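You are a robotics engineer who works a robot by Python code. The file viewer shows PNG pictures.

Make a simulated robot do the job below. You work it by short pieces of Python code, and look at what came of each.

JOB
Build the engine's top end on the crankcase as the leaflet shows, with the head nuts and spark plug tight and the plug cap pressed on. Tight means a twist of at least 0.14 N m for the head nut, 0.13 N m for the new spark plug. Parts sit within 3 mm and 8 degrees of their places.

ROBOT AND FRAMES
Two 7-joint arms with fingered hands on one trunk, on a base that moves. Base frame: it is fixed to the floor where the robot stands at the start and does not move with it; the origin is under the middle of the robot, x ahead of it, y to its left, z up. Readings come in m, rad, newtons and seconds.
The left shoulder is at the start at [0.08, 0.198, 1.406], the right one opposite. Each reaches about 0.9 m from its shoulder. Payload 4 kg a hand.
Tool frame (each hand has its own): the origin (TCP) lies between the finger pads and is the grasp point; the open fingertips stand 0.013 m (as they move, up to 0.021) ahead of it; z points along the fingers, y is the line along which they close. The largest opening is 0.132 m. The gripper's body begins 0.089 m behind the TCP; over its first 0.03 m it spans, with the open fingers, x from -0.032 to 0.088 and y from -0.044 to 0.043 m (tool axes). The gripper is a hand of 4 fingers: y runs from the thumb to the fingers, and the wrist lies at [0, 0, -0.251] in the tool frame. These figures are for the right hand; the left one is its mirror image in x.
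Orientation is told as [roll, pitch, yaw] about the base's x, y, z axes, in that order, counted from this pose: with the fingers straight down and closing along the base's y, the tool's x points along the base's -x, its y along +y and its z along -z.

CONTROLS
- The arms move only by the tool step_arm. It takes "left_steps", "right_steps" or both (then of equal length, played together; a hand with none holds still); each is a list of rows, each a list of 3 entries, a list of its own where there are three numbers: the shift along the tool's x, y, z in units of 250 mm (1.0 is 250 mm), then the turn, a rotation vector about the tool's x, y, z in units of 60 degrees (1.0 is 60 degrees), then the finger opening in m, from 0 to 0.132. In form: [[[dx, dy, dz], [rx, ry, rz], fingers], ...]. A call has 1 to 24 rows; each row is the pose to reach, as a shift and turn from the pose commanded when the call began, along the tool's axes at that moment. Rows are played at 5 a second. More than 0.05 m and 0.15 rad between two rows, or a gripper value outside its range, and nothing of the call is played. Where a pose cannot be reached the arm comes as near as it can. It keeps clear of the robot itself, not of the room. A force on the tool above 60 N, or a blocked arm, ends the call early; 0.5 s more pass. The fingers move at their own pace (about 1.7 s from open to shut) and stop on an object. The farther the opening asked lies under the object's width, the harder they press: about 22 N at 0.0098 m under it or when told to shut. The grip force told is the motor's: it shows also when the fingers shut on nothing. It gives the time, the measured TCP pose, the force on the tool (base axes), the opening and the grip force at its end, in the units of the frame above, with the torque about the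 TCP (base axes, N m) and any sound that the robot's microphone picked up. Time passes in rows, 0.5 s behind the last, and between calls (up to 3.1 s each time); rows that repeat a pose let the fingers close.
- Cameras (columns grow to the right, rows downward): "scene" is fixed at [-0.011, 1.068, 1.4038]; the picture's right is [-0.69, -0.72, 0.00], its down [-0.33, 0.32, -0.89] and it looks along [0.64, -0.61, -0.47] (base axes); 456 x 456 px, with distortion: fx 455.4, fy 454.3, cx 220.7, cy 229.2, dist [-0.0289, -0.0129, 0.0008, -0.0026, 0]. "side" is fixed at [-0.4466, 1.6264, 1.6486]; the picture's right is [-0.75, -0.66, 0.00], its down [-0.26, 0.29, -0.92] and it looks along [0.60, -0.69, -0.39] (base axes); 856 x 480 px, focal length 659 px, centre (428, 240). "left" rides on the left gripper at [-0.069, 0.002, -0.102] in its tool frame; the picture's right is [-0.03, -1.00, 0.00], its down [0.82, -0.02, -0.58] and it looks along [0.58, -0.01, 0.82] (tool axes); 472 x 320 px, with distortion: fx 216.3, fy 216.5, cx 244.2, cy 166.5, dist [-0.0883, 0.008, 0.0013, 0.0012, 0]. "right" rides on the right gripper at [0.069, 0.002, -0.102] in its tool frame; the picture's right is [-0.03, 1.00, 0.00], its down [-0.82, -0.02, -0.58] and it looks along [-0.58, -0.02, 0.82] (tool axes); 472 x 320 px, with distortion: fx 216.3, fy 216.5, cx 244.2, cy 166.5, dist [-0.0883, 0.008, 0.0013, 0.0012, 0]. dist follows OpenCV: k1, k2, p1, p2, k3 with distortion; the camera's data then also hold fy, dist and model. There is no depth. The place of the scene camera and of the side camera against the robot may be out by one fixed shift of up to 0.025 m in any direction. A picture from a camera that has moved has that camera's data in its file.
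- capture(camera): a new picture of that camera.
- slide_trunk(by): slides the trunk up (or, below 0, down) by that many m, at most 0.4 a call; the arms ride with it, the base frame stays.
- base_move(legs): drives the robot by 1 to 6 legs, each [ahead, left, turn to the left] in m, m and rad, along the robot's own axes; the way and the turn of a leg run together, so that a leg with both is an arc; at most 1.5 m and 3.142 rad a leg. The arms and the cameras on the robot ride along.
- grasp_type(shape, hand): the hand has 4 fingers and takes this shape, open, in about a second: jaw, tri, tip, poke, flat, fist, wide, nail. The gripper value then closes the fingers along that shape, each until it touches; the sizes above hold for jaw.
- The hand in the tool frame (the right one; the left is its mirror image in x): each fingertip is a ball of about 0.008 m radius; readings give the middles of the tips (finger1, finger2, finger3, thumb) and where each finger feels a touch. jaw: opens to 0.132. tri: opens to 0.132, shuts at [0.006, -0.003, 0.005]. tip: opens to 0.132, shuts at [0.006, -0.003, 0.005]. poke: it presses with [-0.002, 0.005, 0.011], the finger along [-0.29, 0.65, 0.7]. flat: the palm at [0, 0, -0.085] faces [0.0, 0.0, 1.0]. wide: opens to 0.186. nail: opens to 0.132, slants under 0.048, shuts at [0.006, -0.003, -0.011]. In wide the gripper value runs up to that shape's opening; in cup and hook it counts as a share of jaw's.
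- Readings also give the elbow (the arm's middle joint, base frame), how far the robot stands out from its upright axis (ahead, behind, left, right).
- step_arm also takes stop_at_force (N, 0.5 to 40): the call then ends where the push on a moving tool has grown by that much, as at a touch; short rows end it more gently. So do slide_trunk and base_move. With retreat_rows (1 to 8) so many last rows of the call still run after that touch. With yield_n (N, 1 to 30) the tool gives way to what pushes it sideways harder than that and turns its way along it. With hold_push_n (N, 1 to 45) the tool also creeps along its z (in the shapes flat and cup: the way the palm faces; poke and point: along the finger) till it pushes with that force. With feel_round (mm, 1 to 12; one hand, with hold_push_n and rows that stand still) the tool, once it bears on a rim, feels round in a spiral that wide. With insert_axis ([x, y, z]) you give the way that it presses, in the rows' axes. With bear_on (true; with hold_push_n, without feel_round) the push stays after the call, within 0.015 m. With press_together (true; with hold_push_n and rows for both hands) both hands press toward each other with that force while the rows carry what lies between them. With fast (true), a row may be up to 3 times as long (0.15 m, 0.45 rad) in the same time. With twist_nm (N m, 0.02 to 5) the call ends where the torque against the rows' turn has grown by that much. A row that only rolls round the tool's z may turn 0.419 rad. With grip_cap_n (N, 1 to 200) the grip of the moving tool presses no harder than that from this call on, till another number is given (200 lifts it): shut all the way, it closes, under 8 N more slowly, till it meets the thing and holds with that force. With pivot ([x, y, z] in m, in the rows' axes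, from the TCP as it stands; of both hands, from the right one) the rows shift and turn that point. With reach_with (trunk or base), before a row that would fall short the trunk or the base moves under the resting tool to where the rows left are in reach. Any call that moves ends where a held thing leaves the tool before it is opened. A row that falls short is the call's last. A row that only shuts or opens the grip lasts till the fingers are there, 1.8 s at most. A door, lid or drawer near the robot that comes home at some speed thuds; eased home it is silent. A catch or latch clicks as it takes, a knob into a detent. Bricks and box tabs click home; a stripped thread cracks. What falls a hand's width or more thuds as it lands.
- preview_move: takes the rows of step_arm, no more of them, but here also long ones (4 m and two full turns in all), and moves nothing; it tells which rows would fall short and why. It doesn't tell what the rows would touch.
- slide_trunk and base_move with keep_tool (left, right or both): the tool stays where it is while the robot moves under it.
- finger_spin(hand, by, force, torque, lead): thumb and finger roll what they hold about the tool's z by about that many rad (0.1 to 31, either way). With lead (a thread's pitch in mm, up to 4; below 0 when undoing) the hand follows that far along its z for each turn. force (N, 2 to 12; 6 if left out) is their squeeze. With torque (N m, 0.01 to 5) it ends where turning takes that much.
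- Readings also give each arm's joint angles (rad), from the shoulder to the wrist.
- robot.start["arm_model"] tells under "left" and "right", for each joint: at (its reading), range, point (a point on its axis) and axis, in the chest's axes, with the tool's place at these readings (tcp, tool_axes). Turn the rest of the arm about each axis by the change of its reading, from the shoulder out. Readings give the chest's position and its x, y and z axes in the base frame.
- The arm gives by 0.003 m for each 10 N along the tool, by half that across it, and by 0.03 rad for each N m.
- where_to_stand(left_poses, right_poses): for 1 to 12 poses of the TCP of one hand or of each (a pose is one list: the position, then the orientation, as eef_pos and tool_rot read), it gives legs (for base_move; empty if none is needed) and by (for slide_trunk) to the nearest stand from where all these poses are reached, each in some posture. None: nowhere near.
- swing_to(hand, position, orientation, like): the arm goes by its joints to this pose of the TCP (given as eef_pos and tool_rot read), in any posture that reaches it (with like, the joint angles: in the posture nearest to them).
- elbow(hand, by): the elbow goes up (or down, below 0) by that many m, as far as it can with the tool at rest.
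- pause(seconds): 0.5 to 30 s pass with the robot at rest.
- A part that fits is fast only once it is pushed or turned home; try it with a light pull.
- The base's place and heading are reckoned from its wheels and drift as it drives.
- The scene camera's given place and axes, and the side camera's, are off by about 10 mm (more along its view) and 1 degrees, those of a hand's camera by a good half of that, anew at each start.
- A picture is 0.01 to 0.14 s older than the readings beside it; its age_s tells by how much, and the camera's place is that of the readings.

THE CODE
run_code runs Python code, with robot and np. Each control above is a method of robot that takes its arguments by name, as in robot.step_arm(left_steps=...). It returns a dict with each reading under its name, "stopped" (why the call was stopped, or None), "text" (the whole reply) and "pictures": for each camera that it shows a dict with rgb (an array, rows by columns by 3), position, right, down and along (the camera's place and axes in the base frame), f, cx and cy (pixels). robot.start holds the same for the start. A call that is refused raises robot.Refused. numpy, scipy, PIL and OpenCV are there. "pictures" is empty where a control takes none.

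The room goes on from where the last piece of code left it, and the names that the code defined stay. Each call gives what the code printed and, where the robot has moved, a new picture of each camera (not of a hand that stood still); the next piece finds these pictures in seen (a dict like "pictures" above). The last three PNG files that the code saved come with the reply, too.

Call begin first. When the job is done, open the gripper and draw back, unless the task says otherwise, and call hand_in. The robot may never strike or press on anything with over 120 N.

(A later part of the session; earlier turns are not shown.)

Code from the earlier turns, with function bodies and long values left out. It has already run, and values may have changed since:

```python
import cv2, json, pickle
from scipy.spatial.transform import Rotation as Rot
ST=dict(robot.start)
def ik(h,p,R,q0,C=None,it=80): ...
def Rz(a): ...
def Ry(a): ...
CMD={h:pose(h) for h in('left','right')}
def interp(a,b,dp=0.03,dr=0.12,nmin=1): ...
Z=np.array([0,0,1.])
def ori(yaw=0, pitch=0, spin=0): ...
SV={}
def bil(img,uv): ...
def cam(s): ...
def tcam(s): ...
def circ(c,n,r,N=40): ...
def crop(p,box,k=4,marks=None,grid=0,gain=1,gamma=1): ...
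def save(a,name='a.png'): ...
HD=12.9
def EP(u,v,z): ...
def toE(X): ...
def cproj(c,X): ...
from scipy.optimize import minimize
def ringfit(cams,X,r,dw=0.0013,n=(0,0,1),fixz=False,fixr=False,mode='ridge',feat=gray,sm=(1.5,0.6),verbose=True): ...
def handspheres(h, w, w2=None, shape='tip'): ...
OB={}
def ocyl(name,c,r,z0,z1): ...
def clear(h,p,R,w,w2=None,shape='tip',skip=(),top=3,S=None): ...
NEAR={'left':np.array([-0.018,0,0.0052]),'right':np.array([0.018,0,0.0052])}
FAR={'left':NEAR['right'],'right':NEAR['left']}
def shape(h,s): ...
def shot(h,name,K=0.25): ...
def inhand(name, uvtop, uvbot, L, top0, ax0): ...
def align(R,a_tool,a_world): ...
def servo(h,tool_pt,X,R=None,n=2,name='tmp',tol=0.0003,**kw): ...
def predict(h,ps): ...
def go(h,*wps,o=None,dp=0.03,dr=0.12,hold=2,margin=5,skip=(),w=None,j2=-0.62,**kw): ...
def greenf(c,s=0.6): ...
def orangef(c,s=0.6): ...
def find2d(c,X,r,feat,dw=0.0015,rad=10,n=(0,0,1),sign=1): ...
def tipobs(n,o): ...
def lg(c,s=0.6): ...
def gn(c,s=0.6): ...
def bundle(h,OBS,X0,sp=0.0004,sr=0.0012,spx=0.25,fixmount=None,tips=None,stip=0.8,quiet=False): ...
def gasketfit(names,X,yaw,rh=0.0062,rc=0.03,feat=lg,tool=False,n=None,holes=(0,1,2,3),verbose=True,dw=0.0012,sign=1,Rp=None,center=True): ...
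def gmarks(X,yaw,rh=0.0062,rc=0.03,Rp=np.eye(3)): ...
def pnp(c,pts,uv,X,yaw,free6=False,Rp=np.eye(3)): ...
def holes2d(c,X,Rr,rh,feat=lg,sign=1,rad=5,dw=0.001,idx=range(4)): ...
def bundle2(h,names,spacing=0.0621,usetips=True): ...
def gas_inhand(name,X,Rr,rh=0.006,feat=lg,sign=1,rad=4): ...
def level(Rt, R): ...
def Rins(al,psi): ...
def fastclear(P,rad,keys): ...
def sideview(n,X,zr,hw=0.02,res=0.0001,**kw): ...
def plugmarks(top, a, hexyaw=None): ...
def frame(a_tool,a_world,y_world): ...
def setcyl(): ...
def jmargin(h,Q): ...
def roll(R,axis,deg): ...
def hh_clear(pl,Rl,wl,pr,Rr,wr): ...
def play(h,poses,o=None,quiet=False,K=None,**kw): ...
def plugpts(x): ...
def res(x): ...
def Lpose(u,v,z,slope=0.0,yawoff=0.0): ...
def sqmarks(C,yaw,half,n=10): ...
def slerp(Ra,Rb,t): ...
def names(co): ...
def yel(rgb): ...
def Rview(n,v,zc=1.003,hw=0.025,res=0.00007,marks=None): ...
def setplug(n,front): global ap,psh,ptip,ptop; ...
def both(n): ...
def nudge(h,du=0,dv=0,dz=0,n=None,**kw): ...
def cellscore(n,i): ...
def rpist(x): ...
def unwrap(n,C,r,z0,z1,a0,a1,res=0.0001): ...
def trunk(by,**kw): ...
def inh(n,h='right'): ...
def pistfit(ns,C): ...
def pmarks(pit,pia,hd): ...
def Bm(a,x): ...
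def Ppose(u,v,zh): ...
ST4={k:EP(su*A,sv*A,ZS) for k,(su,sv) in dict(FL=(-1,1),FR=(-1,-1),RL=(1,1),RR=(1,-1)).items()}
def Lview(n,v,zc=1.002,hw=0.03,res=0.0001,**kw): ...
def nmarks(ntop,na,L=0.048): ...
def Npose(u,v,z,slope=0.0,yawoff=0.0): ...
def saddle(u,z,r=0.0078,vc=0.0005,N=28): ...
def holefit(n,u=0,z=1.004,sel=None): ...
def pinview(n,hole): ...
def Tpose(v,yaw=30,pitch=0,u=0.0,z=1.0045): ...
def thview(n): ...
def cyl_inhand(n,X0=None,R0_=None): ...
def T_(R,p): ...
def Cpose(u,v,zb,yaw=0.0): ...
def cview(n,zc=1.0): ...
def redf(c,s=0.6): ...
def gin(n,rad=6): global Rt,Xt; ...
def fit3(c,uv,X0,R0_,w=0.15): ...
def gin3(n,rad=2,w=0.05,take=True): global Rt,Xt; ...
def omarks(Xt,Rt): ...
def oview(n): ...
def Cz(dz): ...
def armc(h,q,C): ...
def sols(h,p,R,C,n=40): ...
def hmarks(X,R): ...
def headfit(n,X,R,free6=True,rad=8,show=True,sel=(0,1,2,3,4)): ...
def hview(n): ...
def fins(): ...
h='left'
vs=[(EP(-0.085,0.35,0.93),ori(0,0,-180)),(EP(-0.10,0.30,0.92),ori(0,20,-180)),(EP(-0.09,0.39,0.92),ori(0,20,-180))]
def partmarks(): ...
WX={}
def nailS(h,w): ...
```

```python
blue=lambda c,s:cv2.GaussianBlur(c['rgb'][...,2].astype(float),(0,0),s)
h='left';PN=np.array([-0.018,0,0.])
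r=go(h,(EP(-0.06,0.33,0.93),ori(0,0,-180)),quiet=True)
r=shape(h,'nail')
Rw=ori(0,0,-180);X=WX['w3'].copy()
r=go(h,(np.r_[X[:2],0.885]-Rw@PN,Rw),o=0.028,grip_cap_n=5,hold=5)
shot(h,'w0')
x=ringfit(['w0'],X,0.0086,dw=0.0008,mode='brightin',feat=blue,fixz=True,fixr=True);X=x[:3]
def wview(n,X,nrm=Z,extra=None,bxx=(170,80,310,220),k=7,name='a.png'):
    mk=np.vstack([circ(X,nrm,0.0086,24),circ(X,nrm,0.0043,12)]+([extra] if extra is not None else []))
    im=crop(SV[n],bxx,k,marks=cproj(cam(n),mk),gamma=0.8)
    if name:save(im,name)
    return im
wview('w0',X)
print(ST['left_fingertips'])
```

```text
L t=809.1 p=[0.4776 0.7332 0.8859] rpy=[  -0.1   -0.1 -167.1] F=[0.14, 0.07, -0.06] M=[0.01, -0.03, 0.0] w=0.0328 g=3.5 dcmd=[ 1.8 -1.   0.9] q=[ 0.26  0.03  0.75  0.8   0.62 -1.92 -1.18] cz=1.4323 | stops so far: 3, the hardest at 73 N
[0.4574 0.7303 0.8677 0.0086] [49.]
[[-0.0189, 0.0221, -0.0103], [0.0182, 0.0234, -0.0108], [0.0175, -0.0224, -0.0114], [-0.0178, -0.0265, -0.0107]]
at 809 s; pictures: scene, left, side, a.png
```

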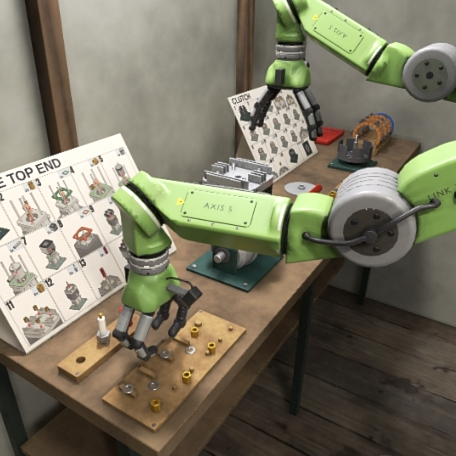

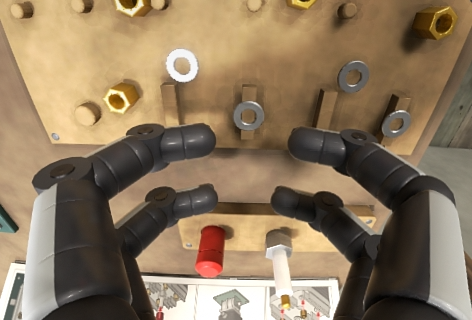

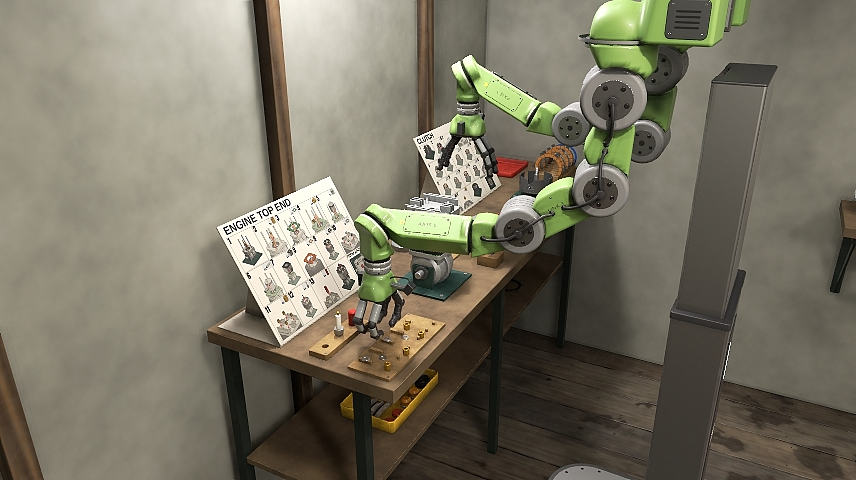

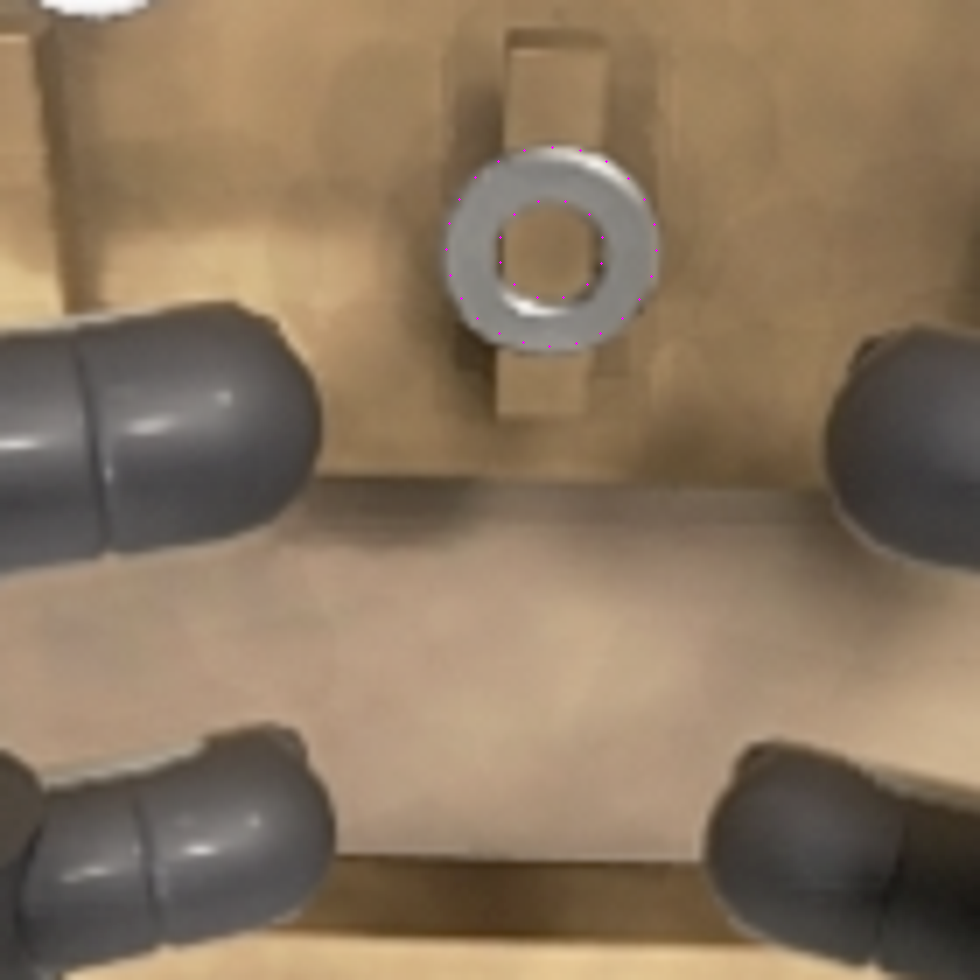

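```python
servo(h,PN,np.r_[X[:2],0.871],Rw,name='w1')
x=ringfit(['w1'],X,0.0086,dw=0.0008,mode='brightin',feat=blue,fixz=True,fixr=True);X=x[:3]
r=play(h,interp(CMD[h],(np.r_[X[:2],0.8648]-Rw@PN,Rw),0.002,0.1)+[(np.r_[X[:2],0.8648]-Rw@PN,Rw)]*2,stop_at_force=2)
shot(h,'w2');x=ringfit(['w2'],X,0.0086,dw=0.0008,mode='brightin',feat=blue,fixz=True,fixr=True);X=x[:3]
p_,R_=cam('w2')['tp'];print(R_.T@(X-p_),ST['left_fingertips'])
wview('w2',X)
```

```text
servo err est [-0.5 -0.1 -0.4] meas [-1.1 -0.2 -0.9] F [-0.2, -0.4, -0.6]
[0.4581 0.7301 0.8677 0.0086] [53.]
L t=812.0 p=[0.4763 0.7355 0.8658] rpy=[   0.1    0.1 -167. ] F=[-0.26, -0.02, -0.2] M=[0.04, -0.01, 0.01] w=0.0283 g=0.0 dcmd=[0.7 1.4 1. ] q=[ 0.26  0.05  0.7   0.78  0.59 -1.85 -1.23] cz=1.4329 | stops so far: 3, the hardest at 73 N
[0.4579 0.73   0.8677 0.0086] [53.]
[-0.0186  0.0006 -0.0026] [[-0.0189, 0.0221, -0.0103], [0.0167, 0.021, -0.0111], [0.0184, -0.0207, -0.0108], [-0.0184, -0.0224, -0.011]]
at 812 s; pictures: scene, left, side, a.png
```

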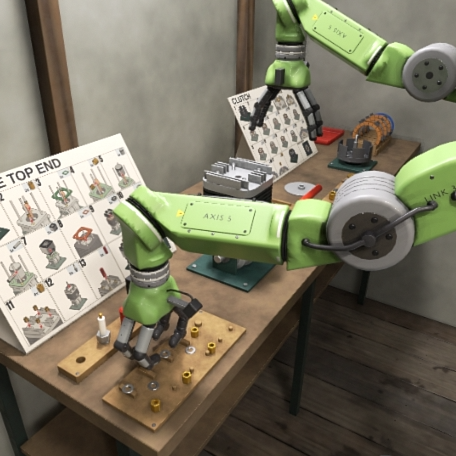

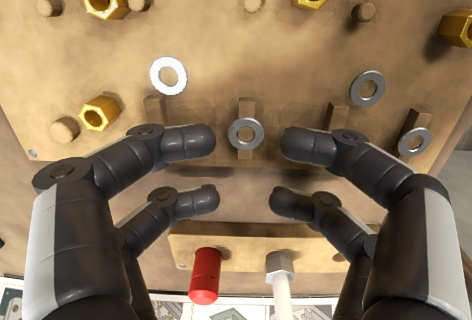

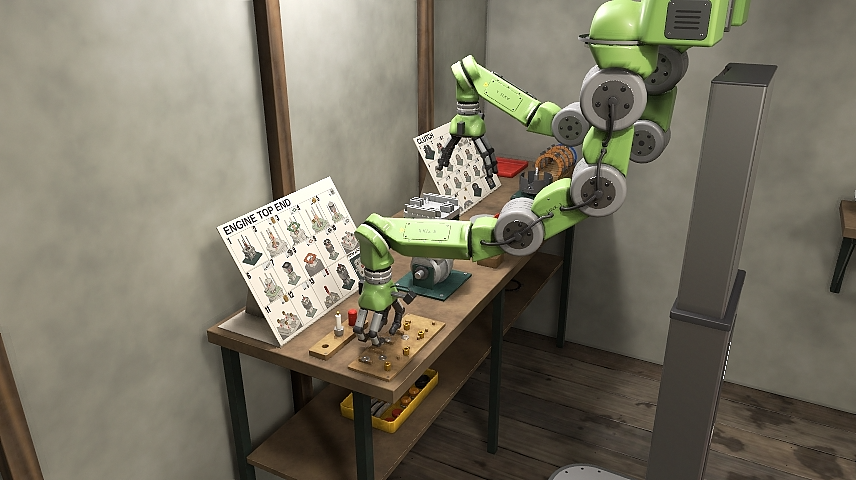

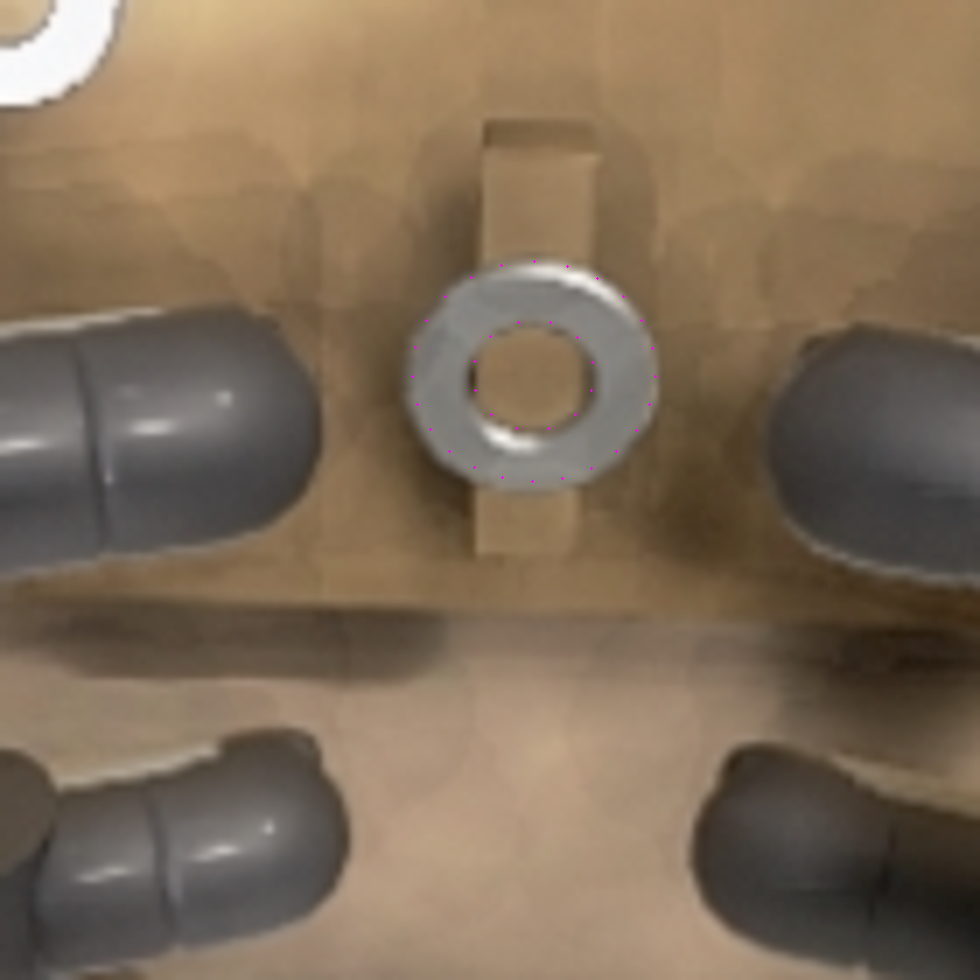

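```python
r=nudge(h,dz=-0.0012,dv=-0.0004,quiet=True)
r=play(h,[CMD[h]]*8,o=0.005,grip_cap_n=5)
print(ST['left_fingertips'])
shot(h,'w3a')
r=nudge(h,dz=0.012,n=4);shot(h,'w3b')
print(ST['left_fingertips'])
save(np.hstack([crop(SV[n],(190,90,300,220),6,gamma=.8) for n in('w3a','w3b')]),'a.png')
```

```text
L t=815.3 p=[0.4762 0.7342 0.8654] rpy=[  -0.1    0.1 -167. ] F=[0.0, 0.1, 0.2] M=[0.02, 0.03, -0.03] w=0.0082 g=5.2 dcmd=[ 0.1 -0.1  1.1] q=[ 0.26  0.06  0.69  0.77  0.58 -1.84 -1.23] cz=1.4329 | left_touch: [[-0.0181, 0.0079, -0.004], None, None, [-0.0171, -0.009, -0.0031]] | stops so far: 3, the hardest at 73 N
[[-0.0177, 0.0126, -0.0115], [0.0182, 0.0069, -0.0135], [0.0182, -0.0083, -0.0131], [-0.0181, -0.0155, -0.0104]]
L t=816.6 p=[0.476  0.7344 0.8745] rpy=[  -0.1    0.1 -167. ] F=[-0.18, -0.06, -0.09] M=[0.04, 0.02, 0.03] w=0.0084 g=5.1 dcmd=[-0.  -0.1 -1.9] q=[ 0.26  0.04  0.73  0.79  0.6  -1.88 -1.21] cz=1.4329 | left_touch: [[-0.0176, 0.0082, -0.004], None, None, [-0.0176, -0.0098, -0.0031]] | stops so far: 3, the hardest at 73 N
[[-0.0177, 0.0126, -0.0115], [0.0182, 0.0069, -0.0135], [0.0182, -0.0083, -0.0131], [-0.0181, -0.0155, -0.0104]]
at 817 s; pictures: scene, left, side, a.png
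```

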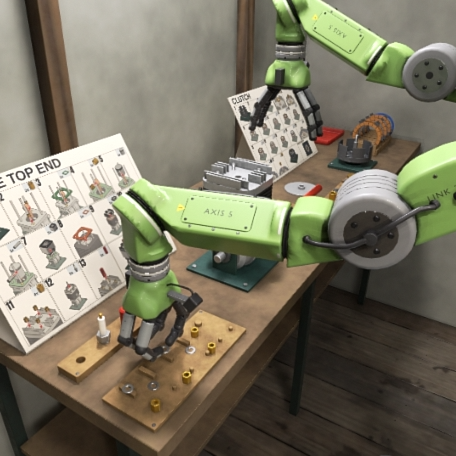

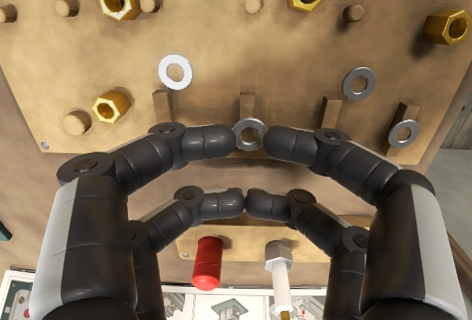

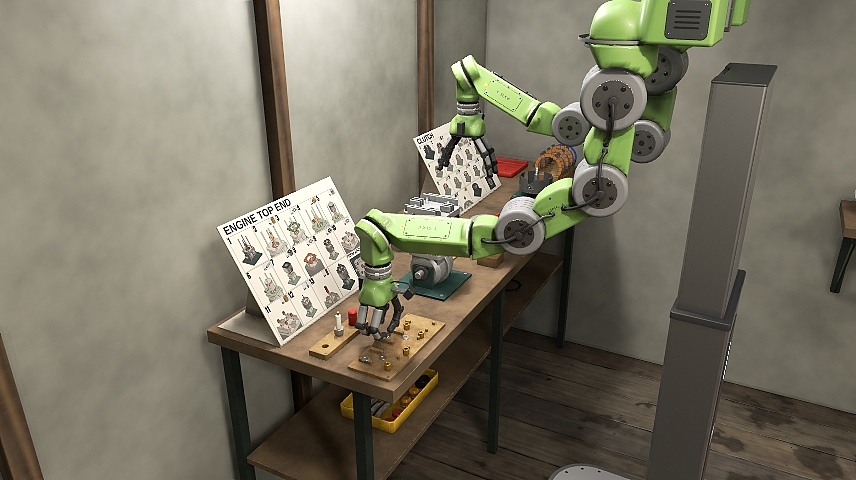

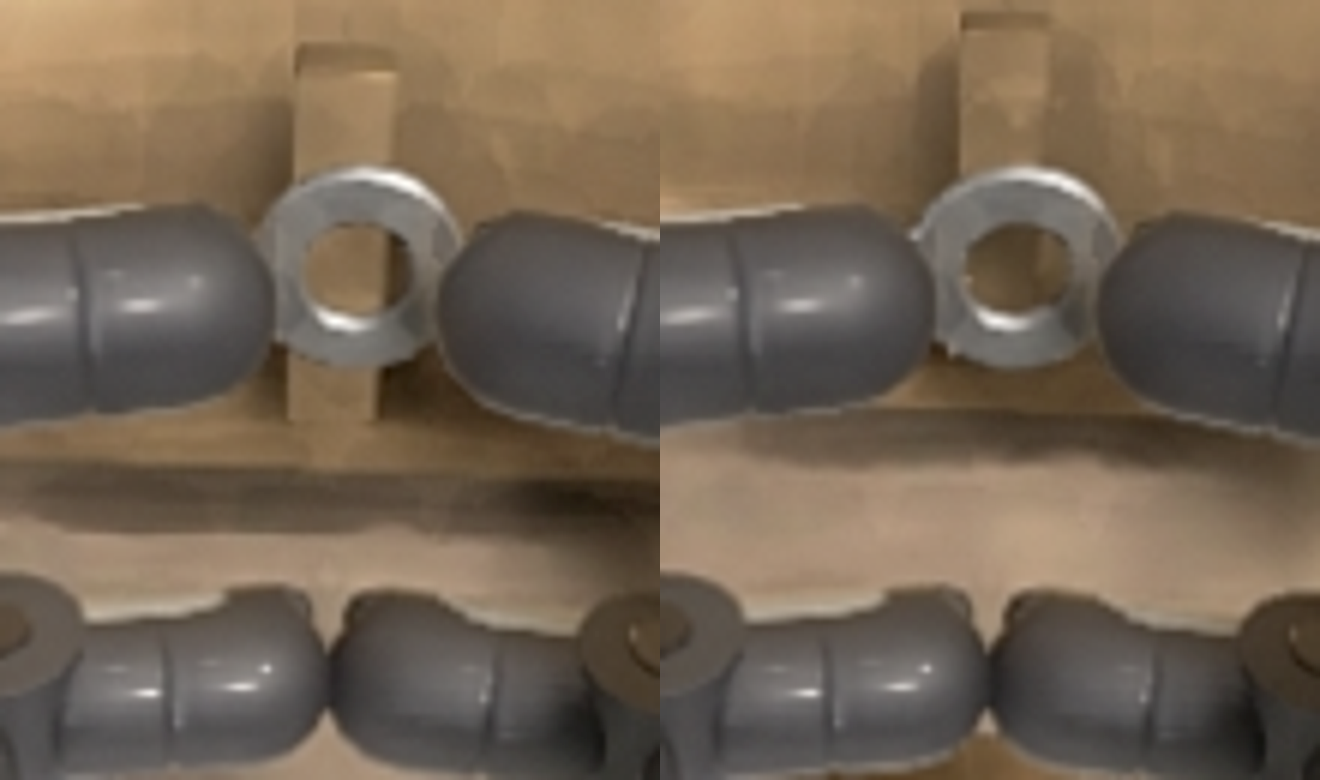

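```python
def washer_inhand(n,z0=None,show=True,X0=None):
    c=tcam(n);t=ST['left_touch']
    if X0 is None:X0=np.array([-0.018,(t[0][1]+t[3][1])/2,(t[0][2]+t[3][2])/2-0.001])
    g=blue(c,0.6)
    th=np.radians(np.r_[np.linspace(-50,50,15),np.linspace(150,210,8)])  # around -x (camera side) and +x
    def pts(y,r,th):
        Rr=Rot.from_rotvec(np.radians([0,y[2],0])).as_matrix()
        return X0+np.array([y[0],y[1],0])/1000+(np.c_[-np.cos(th),np.sin(th),0*th]*r)@Rr.T
    thi=np.radians(np.linspace(-110,110,24))
    def sc(y):
        o=bil(g,cproj(c,pts(y,0.0080,th[15:])))-bil(g,cproj(c,pts(y,0.0094,th[15:])))
        i=bil(g,cproj(c,pts(y,0.0050,thi)))-bil(g,cproj(c,pts(y,0.0037,thi)))
        o2=bil(g,cproj(c,pts(y,0.0080,th[:15])+[0,0,0.002]))-bil(g,cproj(c,pts(y,0.0094,th[:15])+[0,0,0.002]))
        return -(np.mean(np.clip(o,-40,40))*.5+np.mean(np.clip(i,-40,40))+np.mean(np.clip(o2,-40,40))*.5)
    best=min(((sc([a,b,0]),a,b) for a in np.arange(-3,3.1,.5) for b in np.arange(-2,2.1,.5)))
    s=minimize(lambda y:sc([y[0],y[1],0]),[best[1],best[2]],method='Nelder-Mead');y=[s.x[0],s.x[1],0]
    Xw=X0+np.array([y[0],y[1],0])/1000;print('washer in hand',Xw.round(4),round(s.fun,1))
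    if show:
        mk=np.vstack([circ(Xw,Z,0.0086,24),circ(Xw,Z,0.0043,16),circ(Xw+[0,0,0.002],Z,0.0086,24)[:]]);save(crop(SV[n],(220,105,280,165),14,marks=cproj(c,mk),gamma=0.8),'a.png')
    return Xw
Xw=washer_inhand('w3b')
def Rstud(k,tilt=5):
    R=ori(90 if k[1]=='L' else -90,0,-180);Rt_=R@Ry(tilt)
    return Rt_ if Rt_[2,0]>0 else R@Ry(-tilt)
for k in ST4:
    for tilt in(0,6):
        R=Rstud(k,tilt);p=np.r_[ST4[k][:2],1.0755]-R@Xw
        S=np.r_[handspheres(h,0.0,0.012,'nail')]
        print(k,tilt,clear(h,p,R,None,S=S,top=3),clear(h,p,R,None,S=nailS(h,0.026),top=2),ik(h,p,R,ST['left_joint angles'],it=200)[0].round(2))
```

```text
washer in hand [-0.0188 -0.0013 -0.0046] -72.6
FL 0 [(1.1, 'fin2'), (1.5, 'FL'), (6.8, 'fin0')] [(1.1, 'fin2'), (6.8, 'fin0')] [-0.34  0.05  1.4   0.38  0.84 -2.31  1.21]
FL 6 [(1.4, 'FL'), (1.5, 'fin2'), (7.5, 'fin0')] [(1.5, 'fin2'), (6.6, 'head')] [-0.39  0.11  1.36  0.35  0.78 -2.36  1.27]
FR 0 [(1.1, 'fin3'), (1.5, 'FR'), (6.8, 'fin1')] [(1.1, 'fin3'), (6.8, 'fin1')] [-0.52  0.33  0.91  0.66  0.95 -2.46 -1.64]
FR 6 [(1.4, 'FR'), (1.5, 'fin3'), (7.5, 'fin1')] [(1.5, 'fin3'), (6.6, 'head')] [-0.48  0.27  0.95  0.72  1.02 -2.41 -1.69]
RL 0 [(1.1, 'fin2'), (1.5, 'RL'), (6.8, 'fin0')] [(1.1, 'fin2'), (6.8, 'fin0')] [-0.3   0.4   1.1   0.26  0.77 -2.19  1.09]
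RL 6 [(1.4, 'RL'), (1.5, 'fin2'), (7.5, 'fin0')] [(1.5, 'fin2'), (6.6, 'head')] [-0.34  0.46  1.04  0.24  0.69 -2.22  1.14]
RR 0 [(1.1, 'fin3'), (1.5, 'RR'), (6.8, 'fin1')] [(1.1, 'fin3'), (6.8, 'fin1')] [-0.46  0.66  0.61  0.53  0.82 -2.27 -1.83]
RR 6 [(1.4, 'RR'), (1.5, 'fin3'), (7.5, 'fin1')] [(1.5, 'fin3'), (6.6, 'head')] [-0.42  0.59  0.68  0.58  0.91 -2.25 -1.86]
at 817 s; pictures: a.png
```

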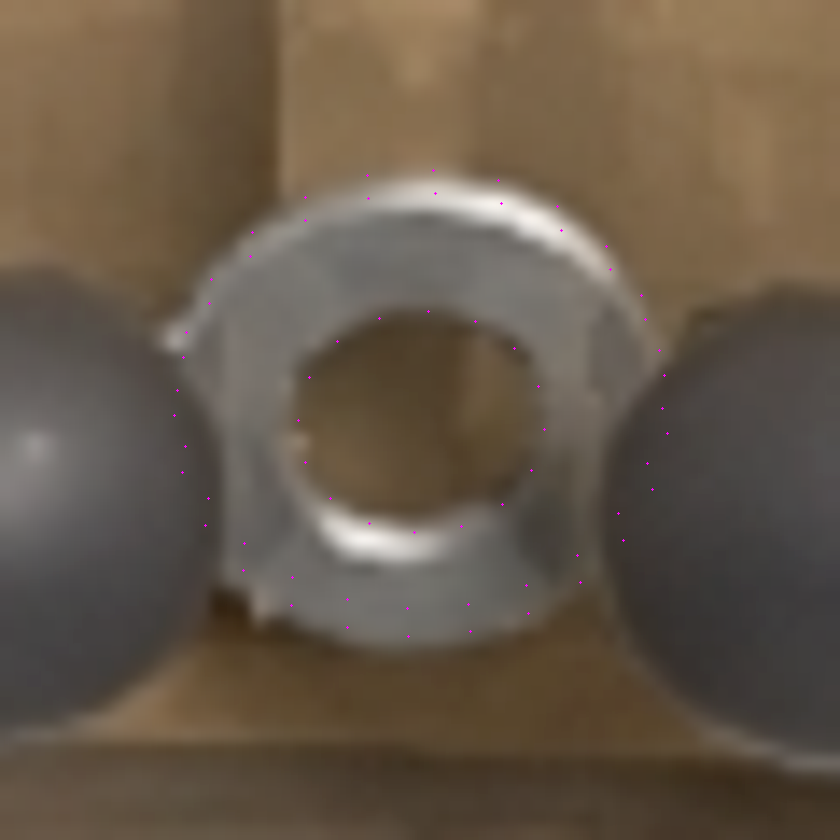

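```python
def washer_inhand(n,show=True,X0=None):
    c=tcam(n);t=ST['left_touch']
    if X0 is None:X0=np.array([-0.018,(t[0][1]+t[3][1])/2,(t[0][2]+t[3][2])/2])
    g=blue(c,0.6);th=np.radians(np.r_[np.linspace(-50,50,15),np.linspace(150,210,8)]);thi=np.radians(np.linspace(-180,180,30))
    pts=lambda y,r,th,dz=0:X0+np.array([y[0],y[1],dz])/1000+np.c_[-np.cos(th),np.sin(th),0*th]*r
    def sc(y):
        f=lambda r1,r2,th,dz:np.mean(np.clip(bil(g,cproj(c,pts(y,r1,th,dz)))-bil(g,cproj(c,pts(y,r2,th,dz))),-40,40))
        return -(f(.008,.0094,th[15:],-1)*.5+f(.0051,.0037,thi,0)+f(.008,.0094,th[:15],1)*.5)
    best=min(((sc([a,b]),a,b) for a in np.arange(-3,3.1,.5) for b in np.arange(-2,2.1,.5)))
    s=minimize(sc,[best[1],best[2]],method='Nelder-Mead');Xw=X0+np.array([s.x[0],s.x[1],0])/1000;print('washer in hand',Xw.round(4),round(s.fun,1))
    return Xw
def wsview(n,k,Xw,name='a.png'):
    mk=np.vstack([cproj(tcam(n),np.vstack([circ(Xw-[0,0,.001],Z,0.0086,24),circ(Xw-[0,0,.001],Z,0.0046,16)])),cproj(cam(n),circ(ST4[k],Z,.0032,16))])
    im=crop(SV[n],(205,85,295,175),9,marks=mk,gamma=0.8)
    if name:save(im,name)
    return im
Xw=washer_inhand('w3b')
r=go('right',(EP(-0.03,-0.25,1.13),None),quiet=True)
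OB.pop('w3')
k='RL';Rs=Rstud(k,0)
r=go(h,(CMD[h][0]+Z*0.05,None),margin=None,quiet=True)
r=go(h,(EP(-0.04,0.26,1.08),ori(30,0,-180)),(EP(0.0,0.15,1.12),ori(60,0,-180)),(np.r_[ST4[k][:2],1.11]-Rs@Xw,Rs))
servo(h,Xw,np.r_[ST4[k][:2],1.092],Rs,name='w4a')
print(washer_inhand('w4a'));wsview('w4a',k,Xw);
```

```text
washer in hand [-0.0185 -0.0012 -0.0036] -74.1
  pred q [-0.3   0.44  1.21  0.13  0.79 -2.22  1.12] err 0.0
L t=823.8 p=[0.6073 0.4754 1.1064] rpy=[  0.1  -0.2 -77.3] F=[-0.22, -0.39, -0.15] M=[-0.01, -0.02, 0.0] w=0.0084 g=5.0 dcmd=[-2.6 -2.  -0.1] q=[-0.3   0.43  1.23  0.16  0.83 -2.28  1.16] cz=1.4219 | left_touch: [[-0.0182, 0.0083, -0.0046], None, None, [-0.019, -0.0097, -0.0027]] | stops so far: 3, the hardest at 73 N
servo err est [-0.2  0.   0.2] meas [-0.5  0.   0.4] F [0.1, -0.3, 0.2]
washer in hand [-0.0183 -0.0002 -0.0029] -31.9
[-0.0183 -0.0002 -0.0029]
at 827 s; pictures: scene, right, left, side, a.png
```

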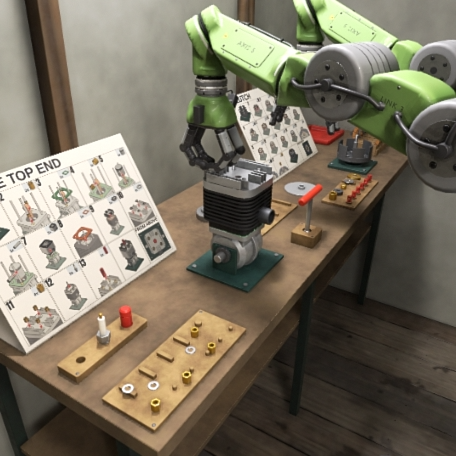

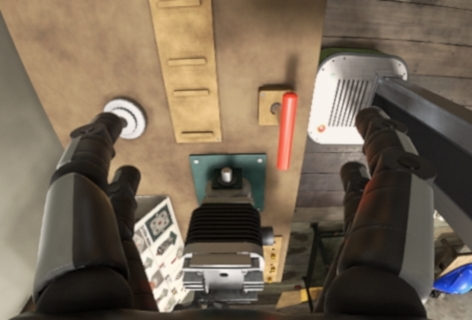

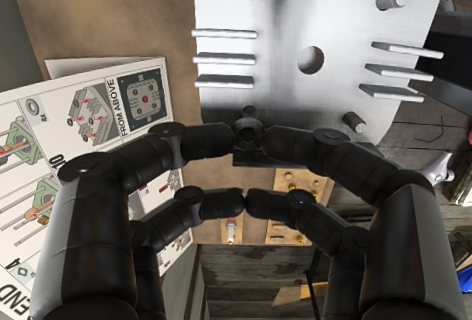

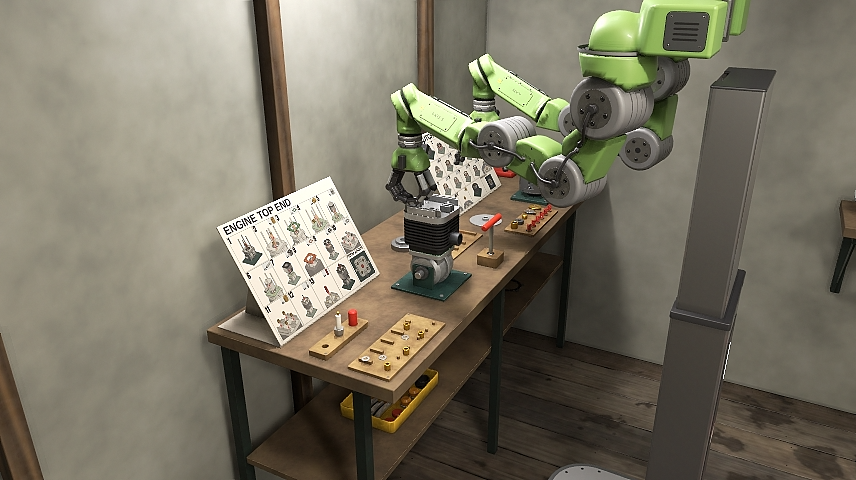

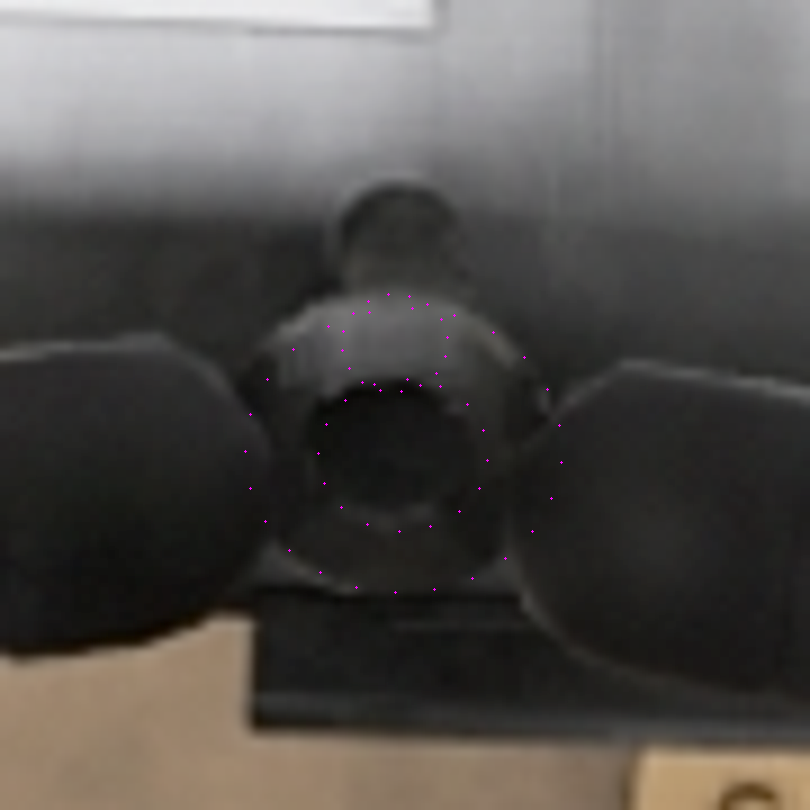

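```python
servo(h,Xw,np.r_[ST4[k][:2],1.0812],Rs,name='w5',stop_at_force=2)
c=cam('w5');mk=cproj(c,np.vstack([hmarks(EP(0,0,1.0645),Rz(HD))]+[circ(ST4[kk],Z,.0032,12) for kk in ST4]))
a1=crop(SV['w5'],(190,10,410,190),5,marks=mk,gamma=0.6)
def bright(n,bxx,k,marks=None,g=3.5):
    return crop(SV[n],bxx,k,marks=marks,gain=g,gamma=0.8)
mk=np.vstack([cproj(tcam('w5'),circ(Xw-[0,0,.001],Z,0.0046,16)),cproj(c,circ(ST4[k],Z,.0032,16))])
a2=bright('w5',(220,95,280,170),12,mk)
save(np.hstack([a1,a2]),'a.png')
```

```text
servo err est [ 0.1  0.6 -0.1] meas [ 0.2  1.4 -0.3] F [-0.2, -0.3, -1.8]
at 828 s; pictures: scene, left, side, a.png
```

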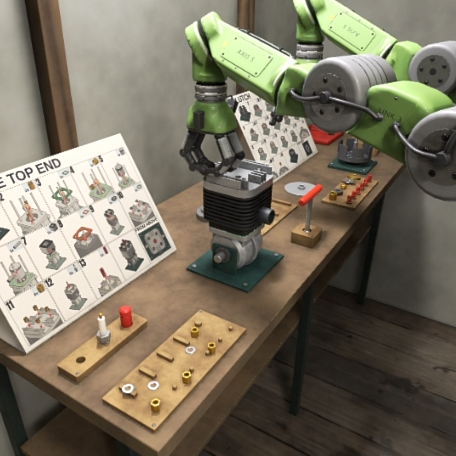

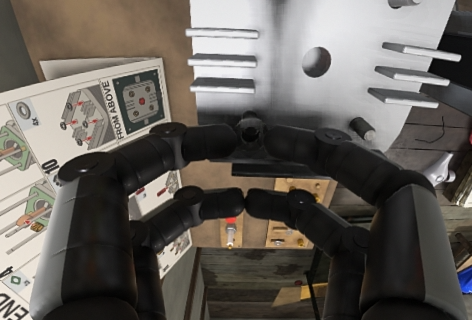

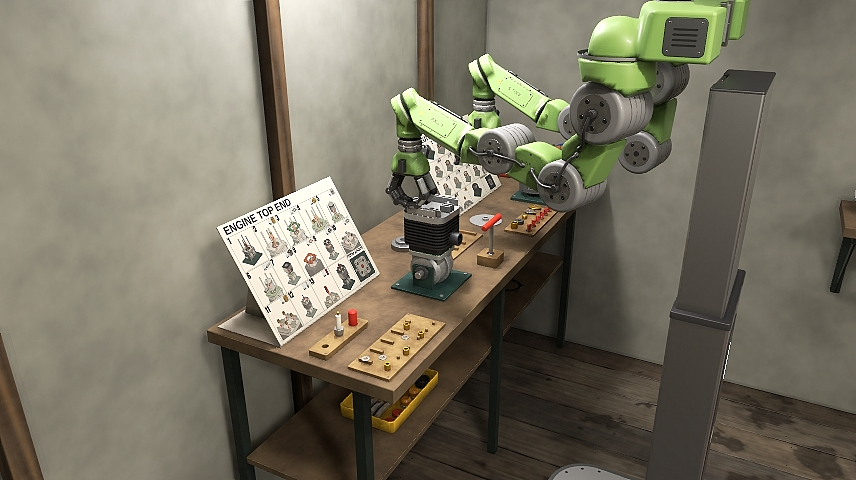

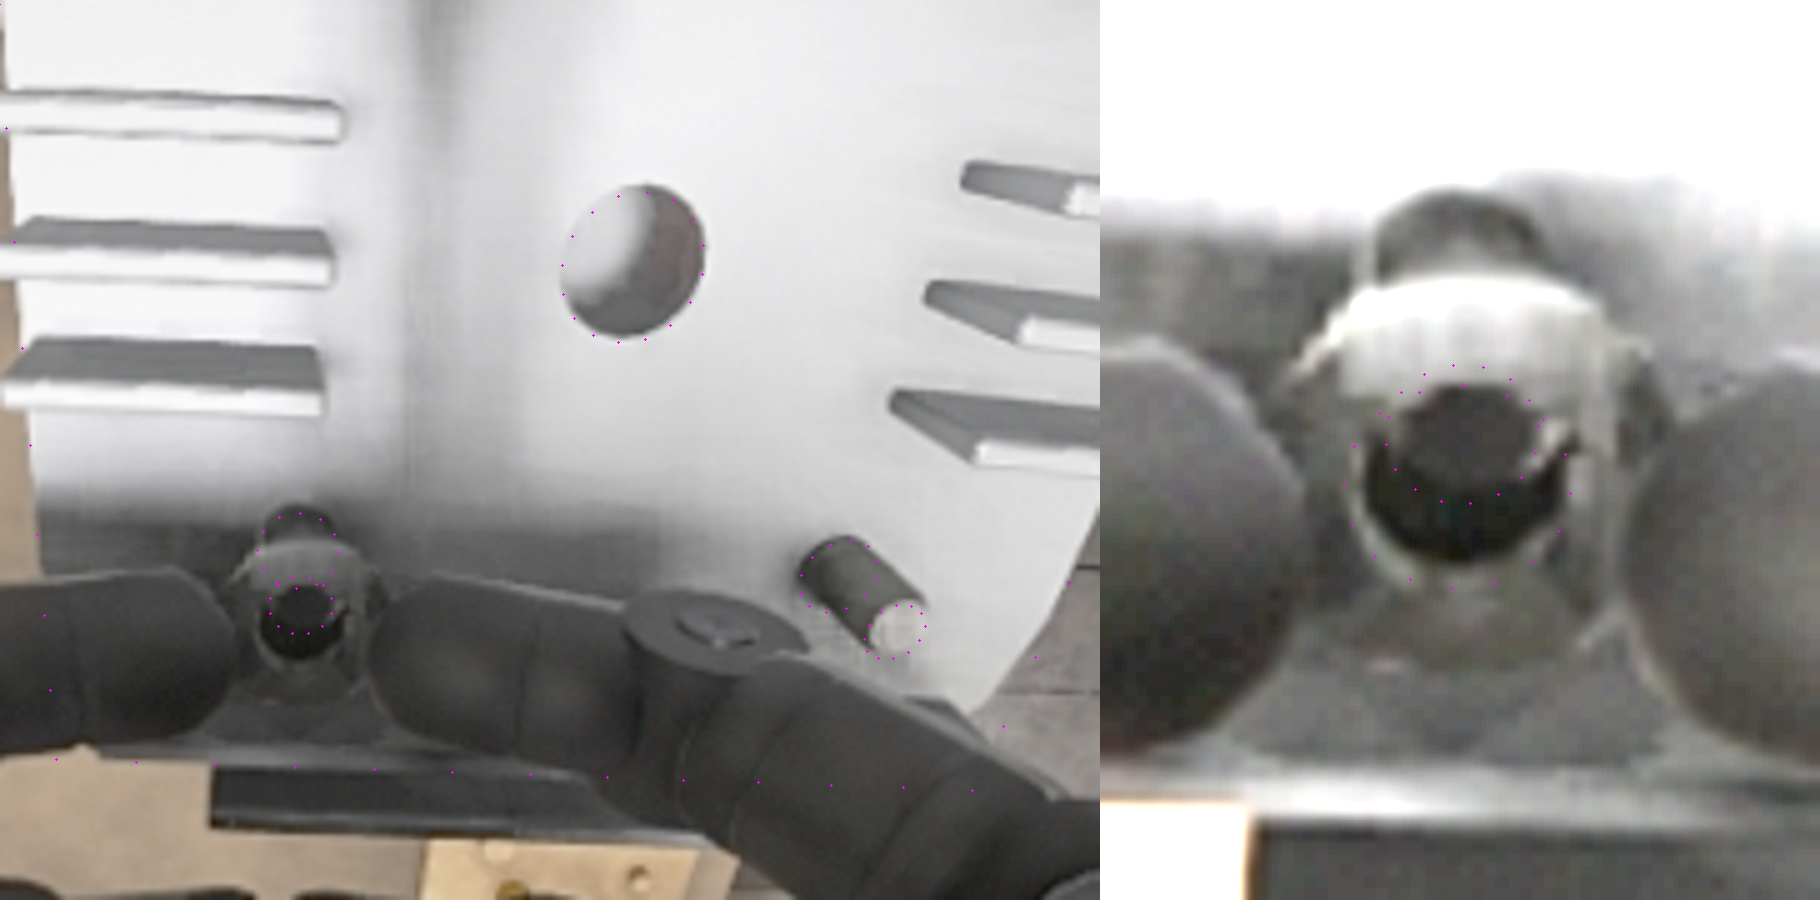

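```python
r=nudge(h,dv=-0.0008,quiet=True)
r=nudge(h,dz=-0.0055,n=5,stop_at_force=2);print(r['stopped'])
shot(h,'w6')
def wsv(n,k):
    mk=np.vstack([cproj(tcam(n),circ(Xw-[0,0,.001],Z,0.0046,16)),cproj(cam(n),circ(ST4[k],Z,.0032,16))])
    p_,R_=cam(n)['tp'];print('washer-stud',np.round((toE(p_+R_@Xw)-toE(ST4[k]))*1000,1))
    return bright(n,(215,90,285,175),9,mk,g=2.5)
save(wsv('w6',k),'a.png')
```

```text
L t=830.6 p=[0.6111 0.4766 1.0729] rpy=[ -0.2   0.  -77.3] F=[0.33, 0.06, 0.14] M=[0.02, -0.04, -0.01] w=0.0082 g=5.2 dcmd=[ 0.5 -0.7  0.4] q=[-0.3   0.42  1.13  0.27  0.84 -2.29  1.16] cz=1.4061 | left_touch: [[-0.0175, 0.0071, -0.0035], None, None, [-0.0181, -0.0115, -0.0027]] | stops so far: 3, the hardest at 73 N
None
washer-stud [ 0.9 -0.6 -2.2]
at 831 s; pictures: scene, left, side, a.png
```

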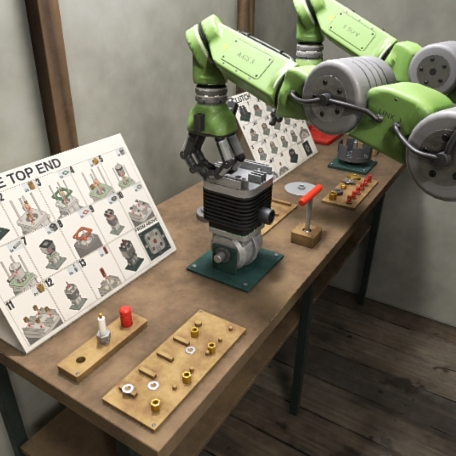

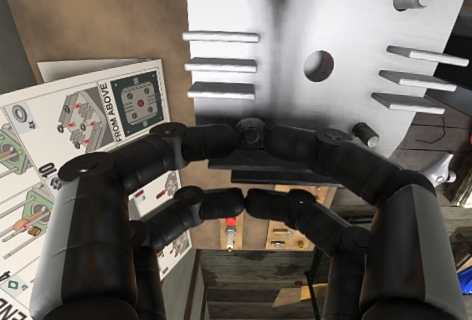

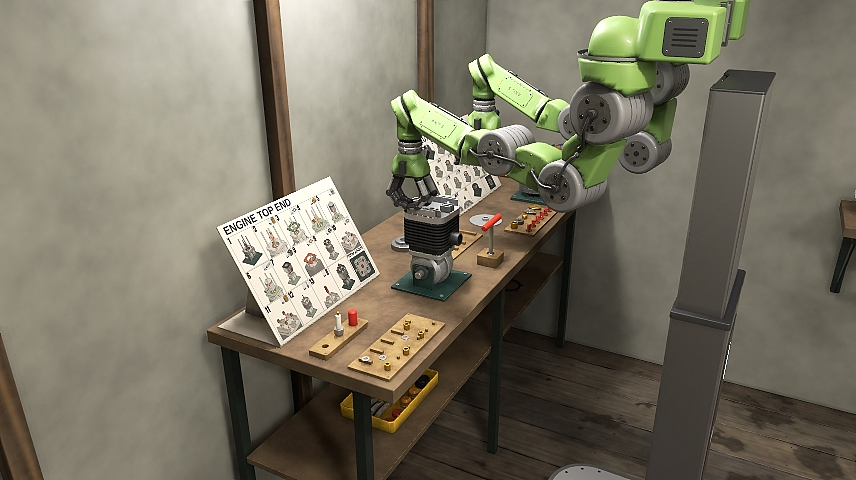

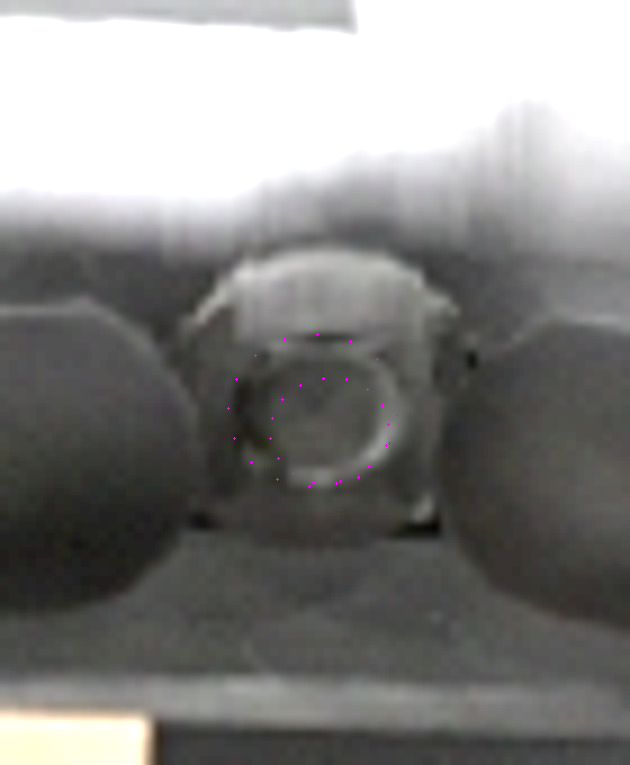

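```python
r=nudge(h,dz=-0.003,du=-0.0005,n=3,stop_at_force=2);print(r['stopped'])
r=play(h,[CMD[h]]*6,o=0.030)
shot(h,'w7')
r=nudge(h,dz=0.035,n=6,stop_at_force=4);shot(h,'w8')
def wchk(n,ks,z=1.0665,g=1.5):
    c=cam(n);ims=[]
    for k in ks:
        u_=cproj(c,np.r_[ST4[k][:2],1.07])[0]
        ims.append(bright(n,(int(u_[0])-30,int(u_[1])-30,int(u_[0])+30,int(u_[1])+30),9,cproj(c,np.vstack([circ(np.r_[ST4[k][:2],z],Z,.0086,24),circ(ST4[k],Z,.0032,12)])),g=g))
    return np.hstack(ims)
save(np.hstack([wchk('w7',[k],g=2.5),wchk('w8',[k])]),'a.png')
```

```text
L t=832.0 p=[0.6091 0.477  1.0688] rpy=[ -0.2   0.  -77.3] F=[0.08, 0.12, 0.09] M=[-0.02, 0.01, 0.01] w=0.008 g=5.0 dcmd=[-1.3  0.1 -0.8] q=[-0.3   0.42  1.13  0.27  0.83 -2.29  1.16] cz=1.406 | left_touch: [[-0.0186, 0.0087, -0.0034], None, None, [-0.0187, -0.0098, -0.0033]] | stops so far: 3, the hardest at 73 N
None
L t=834.4 p=[0.6091 0.477  1.0688] rpy=[ -0.2   0.  -77.3] F=[-0.15, -0.02, -0.01] M=[0.02, 0.01, 0.0] w=0.0292 g=0.1 dcmd=[-0.9  0.  -0.5] q=[-0.3   0.42  1.13  0.27  0.83 -2.29  1.16] cz=1.4061 | stops so far: 3, the hardest at 73 N
L t=836.4 p=[0.6113 0.4769 1.1046] rpy=[ -0.2   0.  -77.3] F=[0.39, 0.13, -0.09] M=[-0.01, -0.03, 0.02] w=0.0292 g=0.0 dcmd=[ 1.5 -0.   0.4] q=[-0.3   0.46  1.19  0.2   0.88 -2.36  1.21] cz=1.4061 | stops so far: 3, the hardest at 73 N
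at 836 s; pictures: scene, left, side, a.png
```

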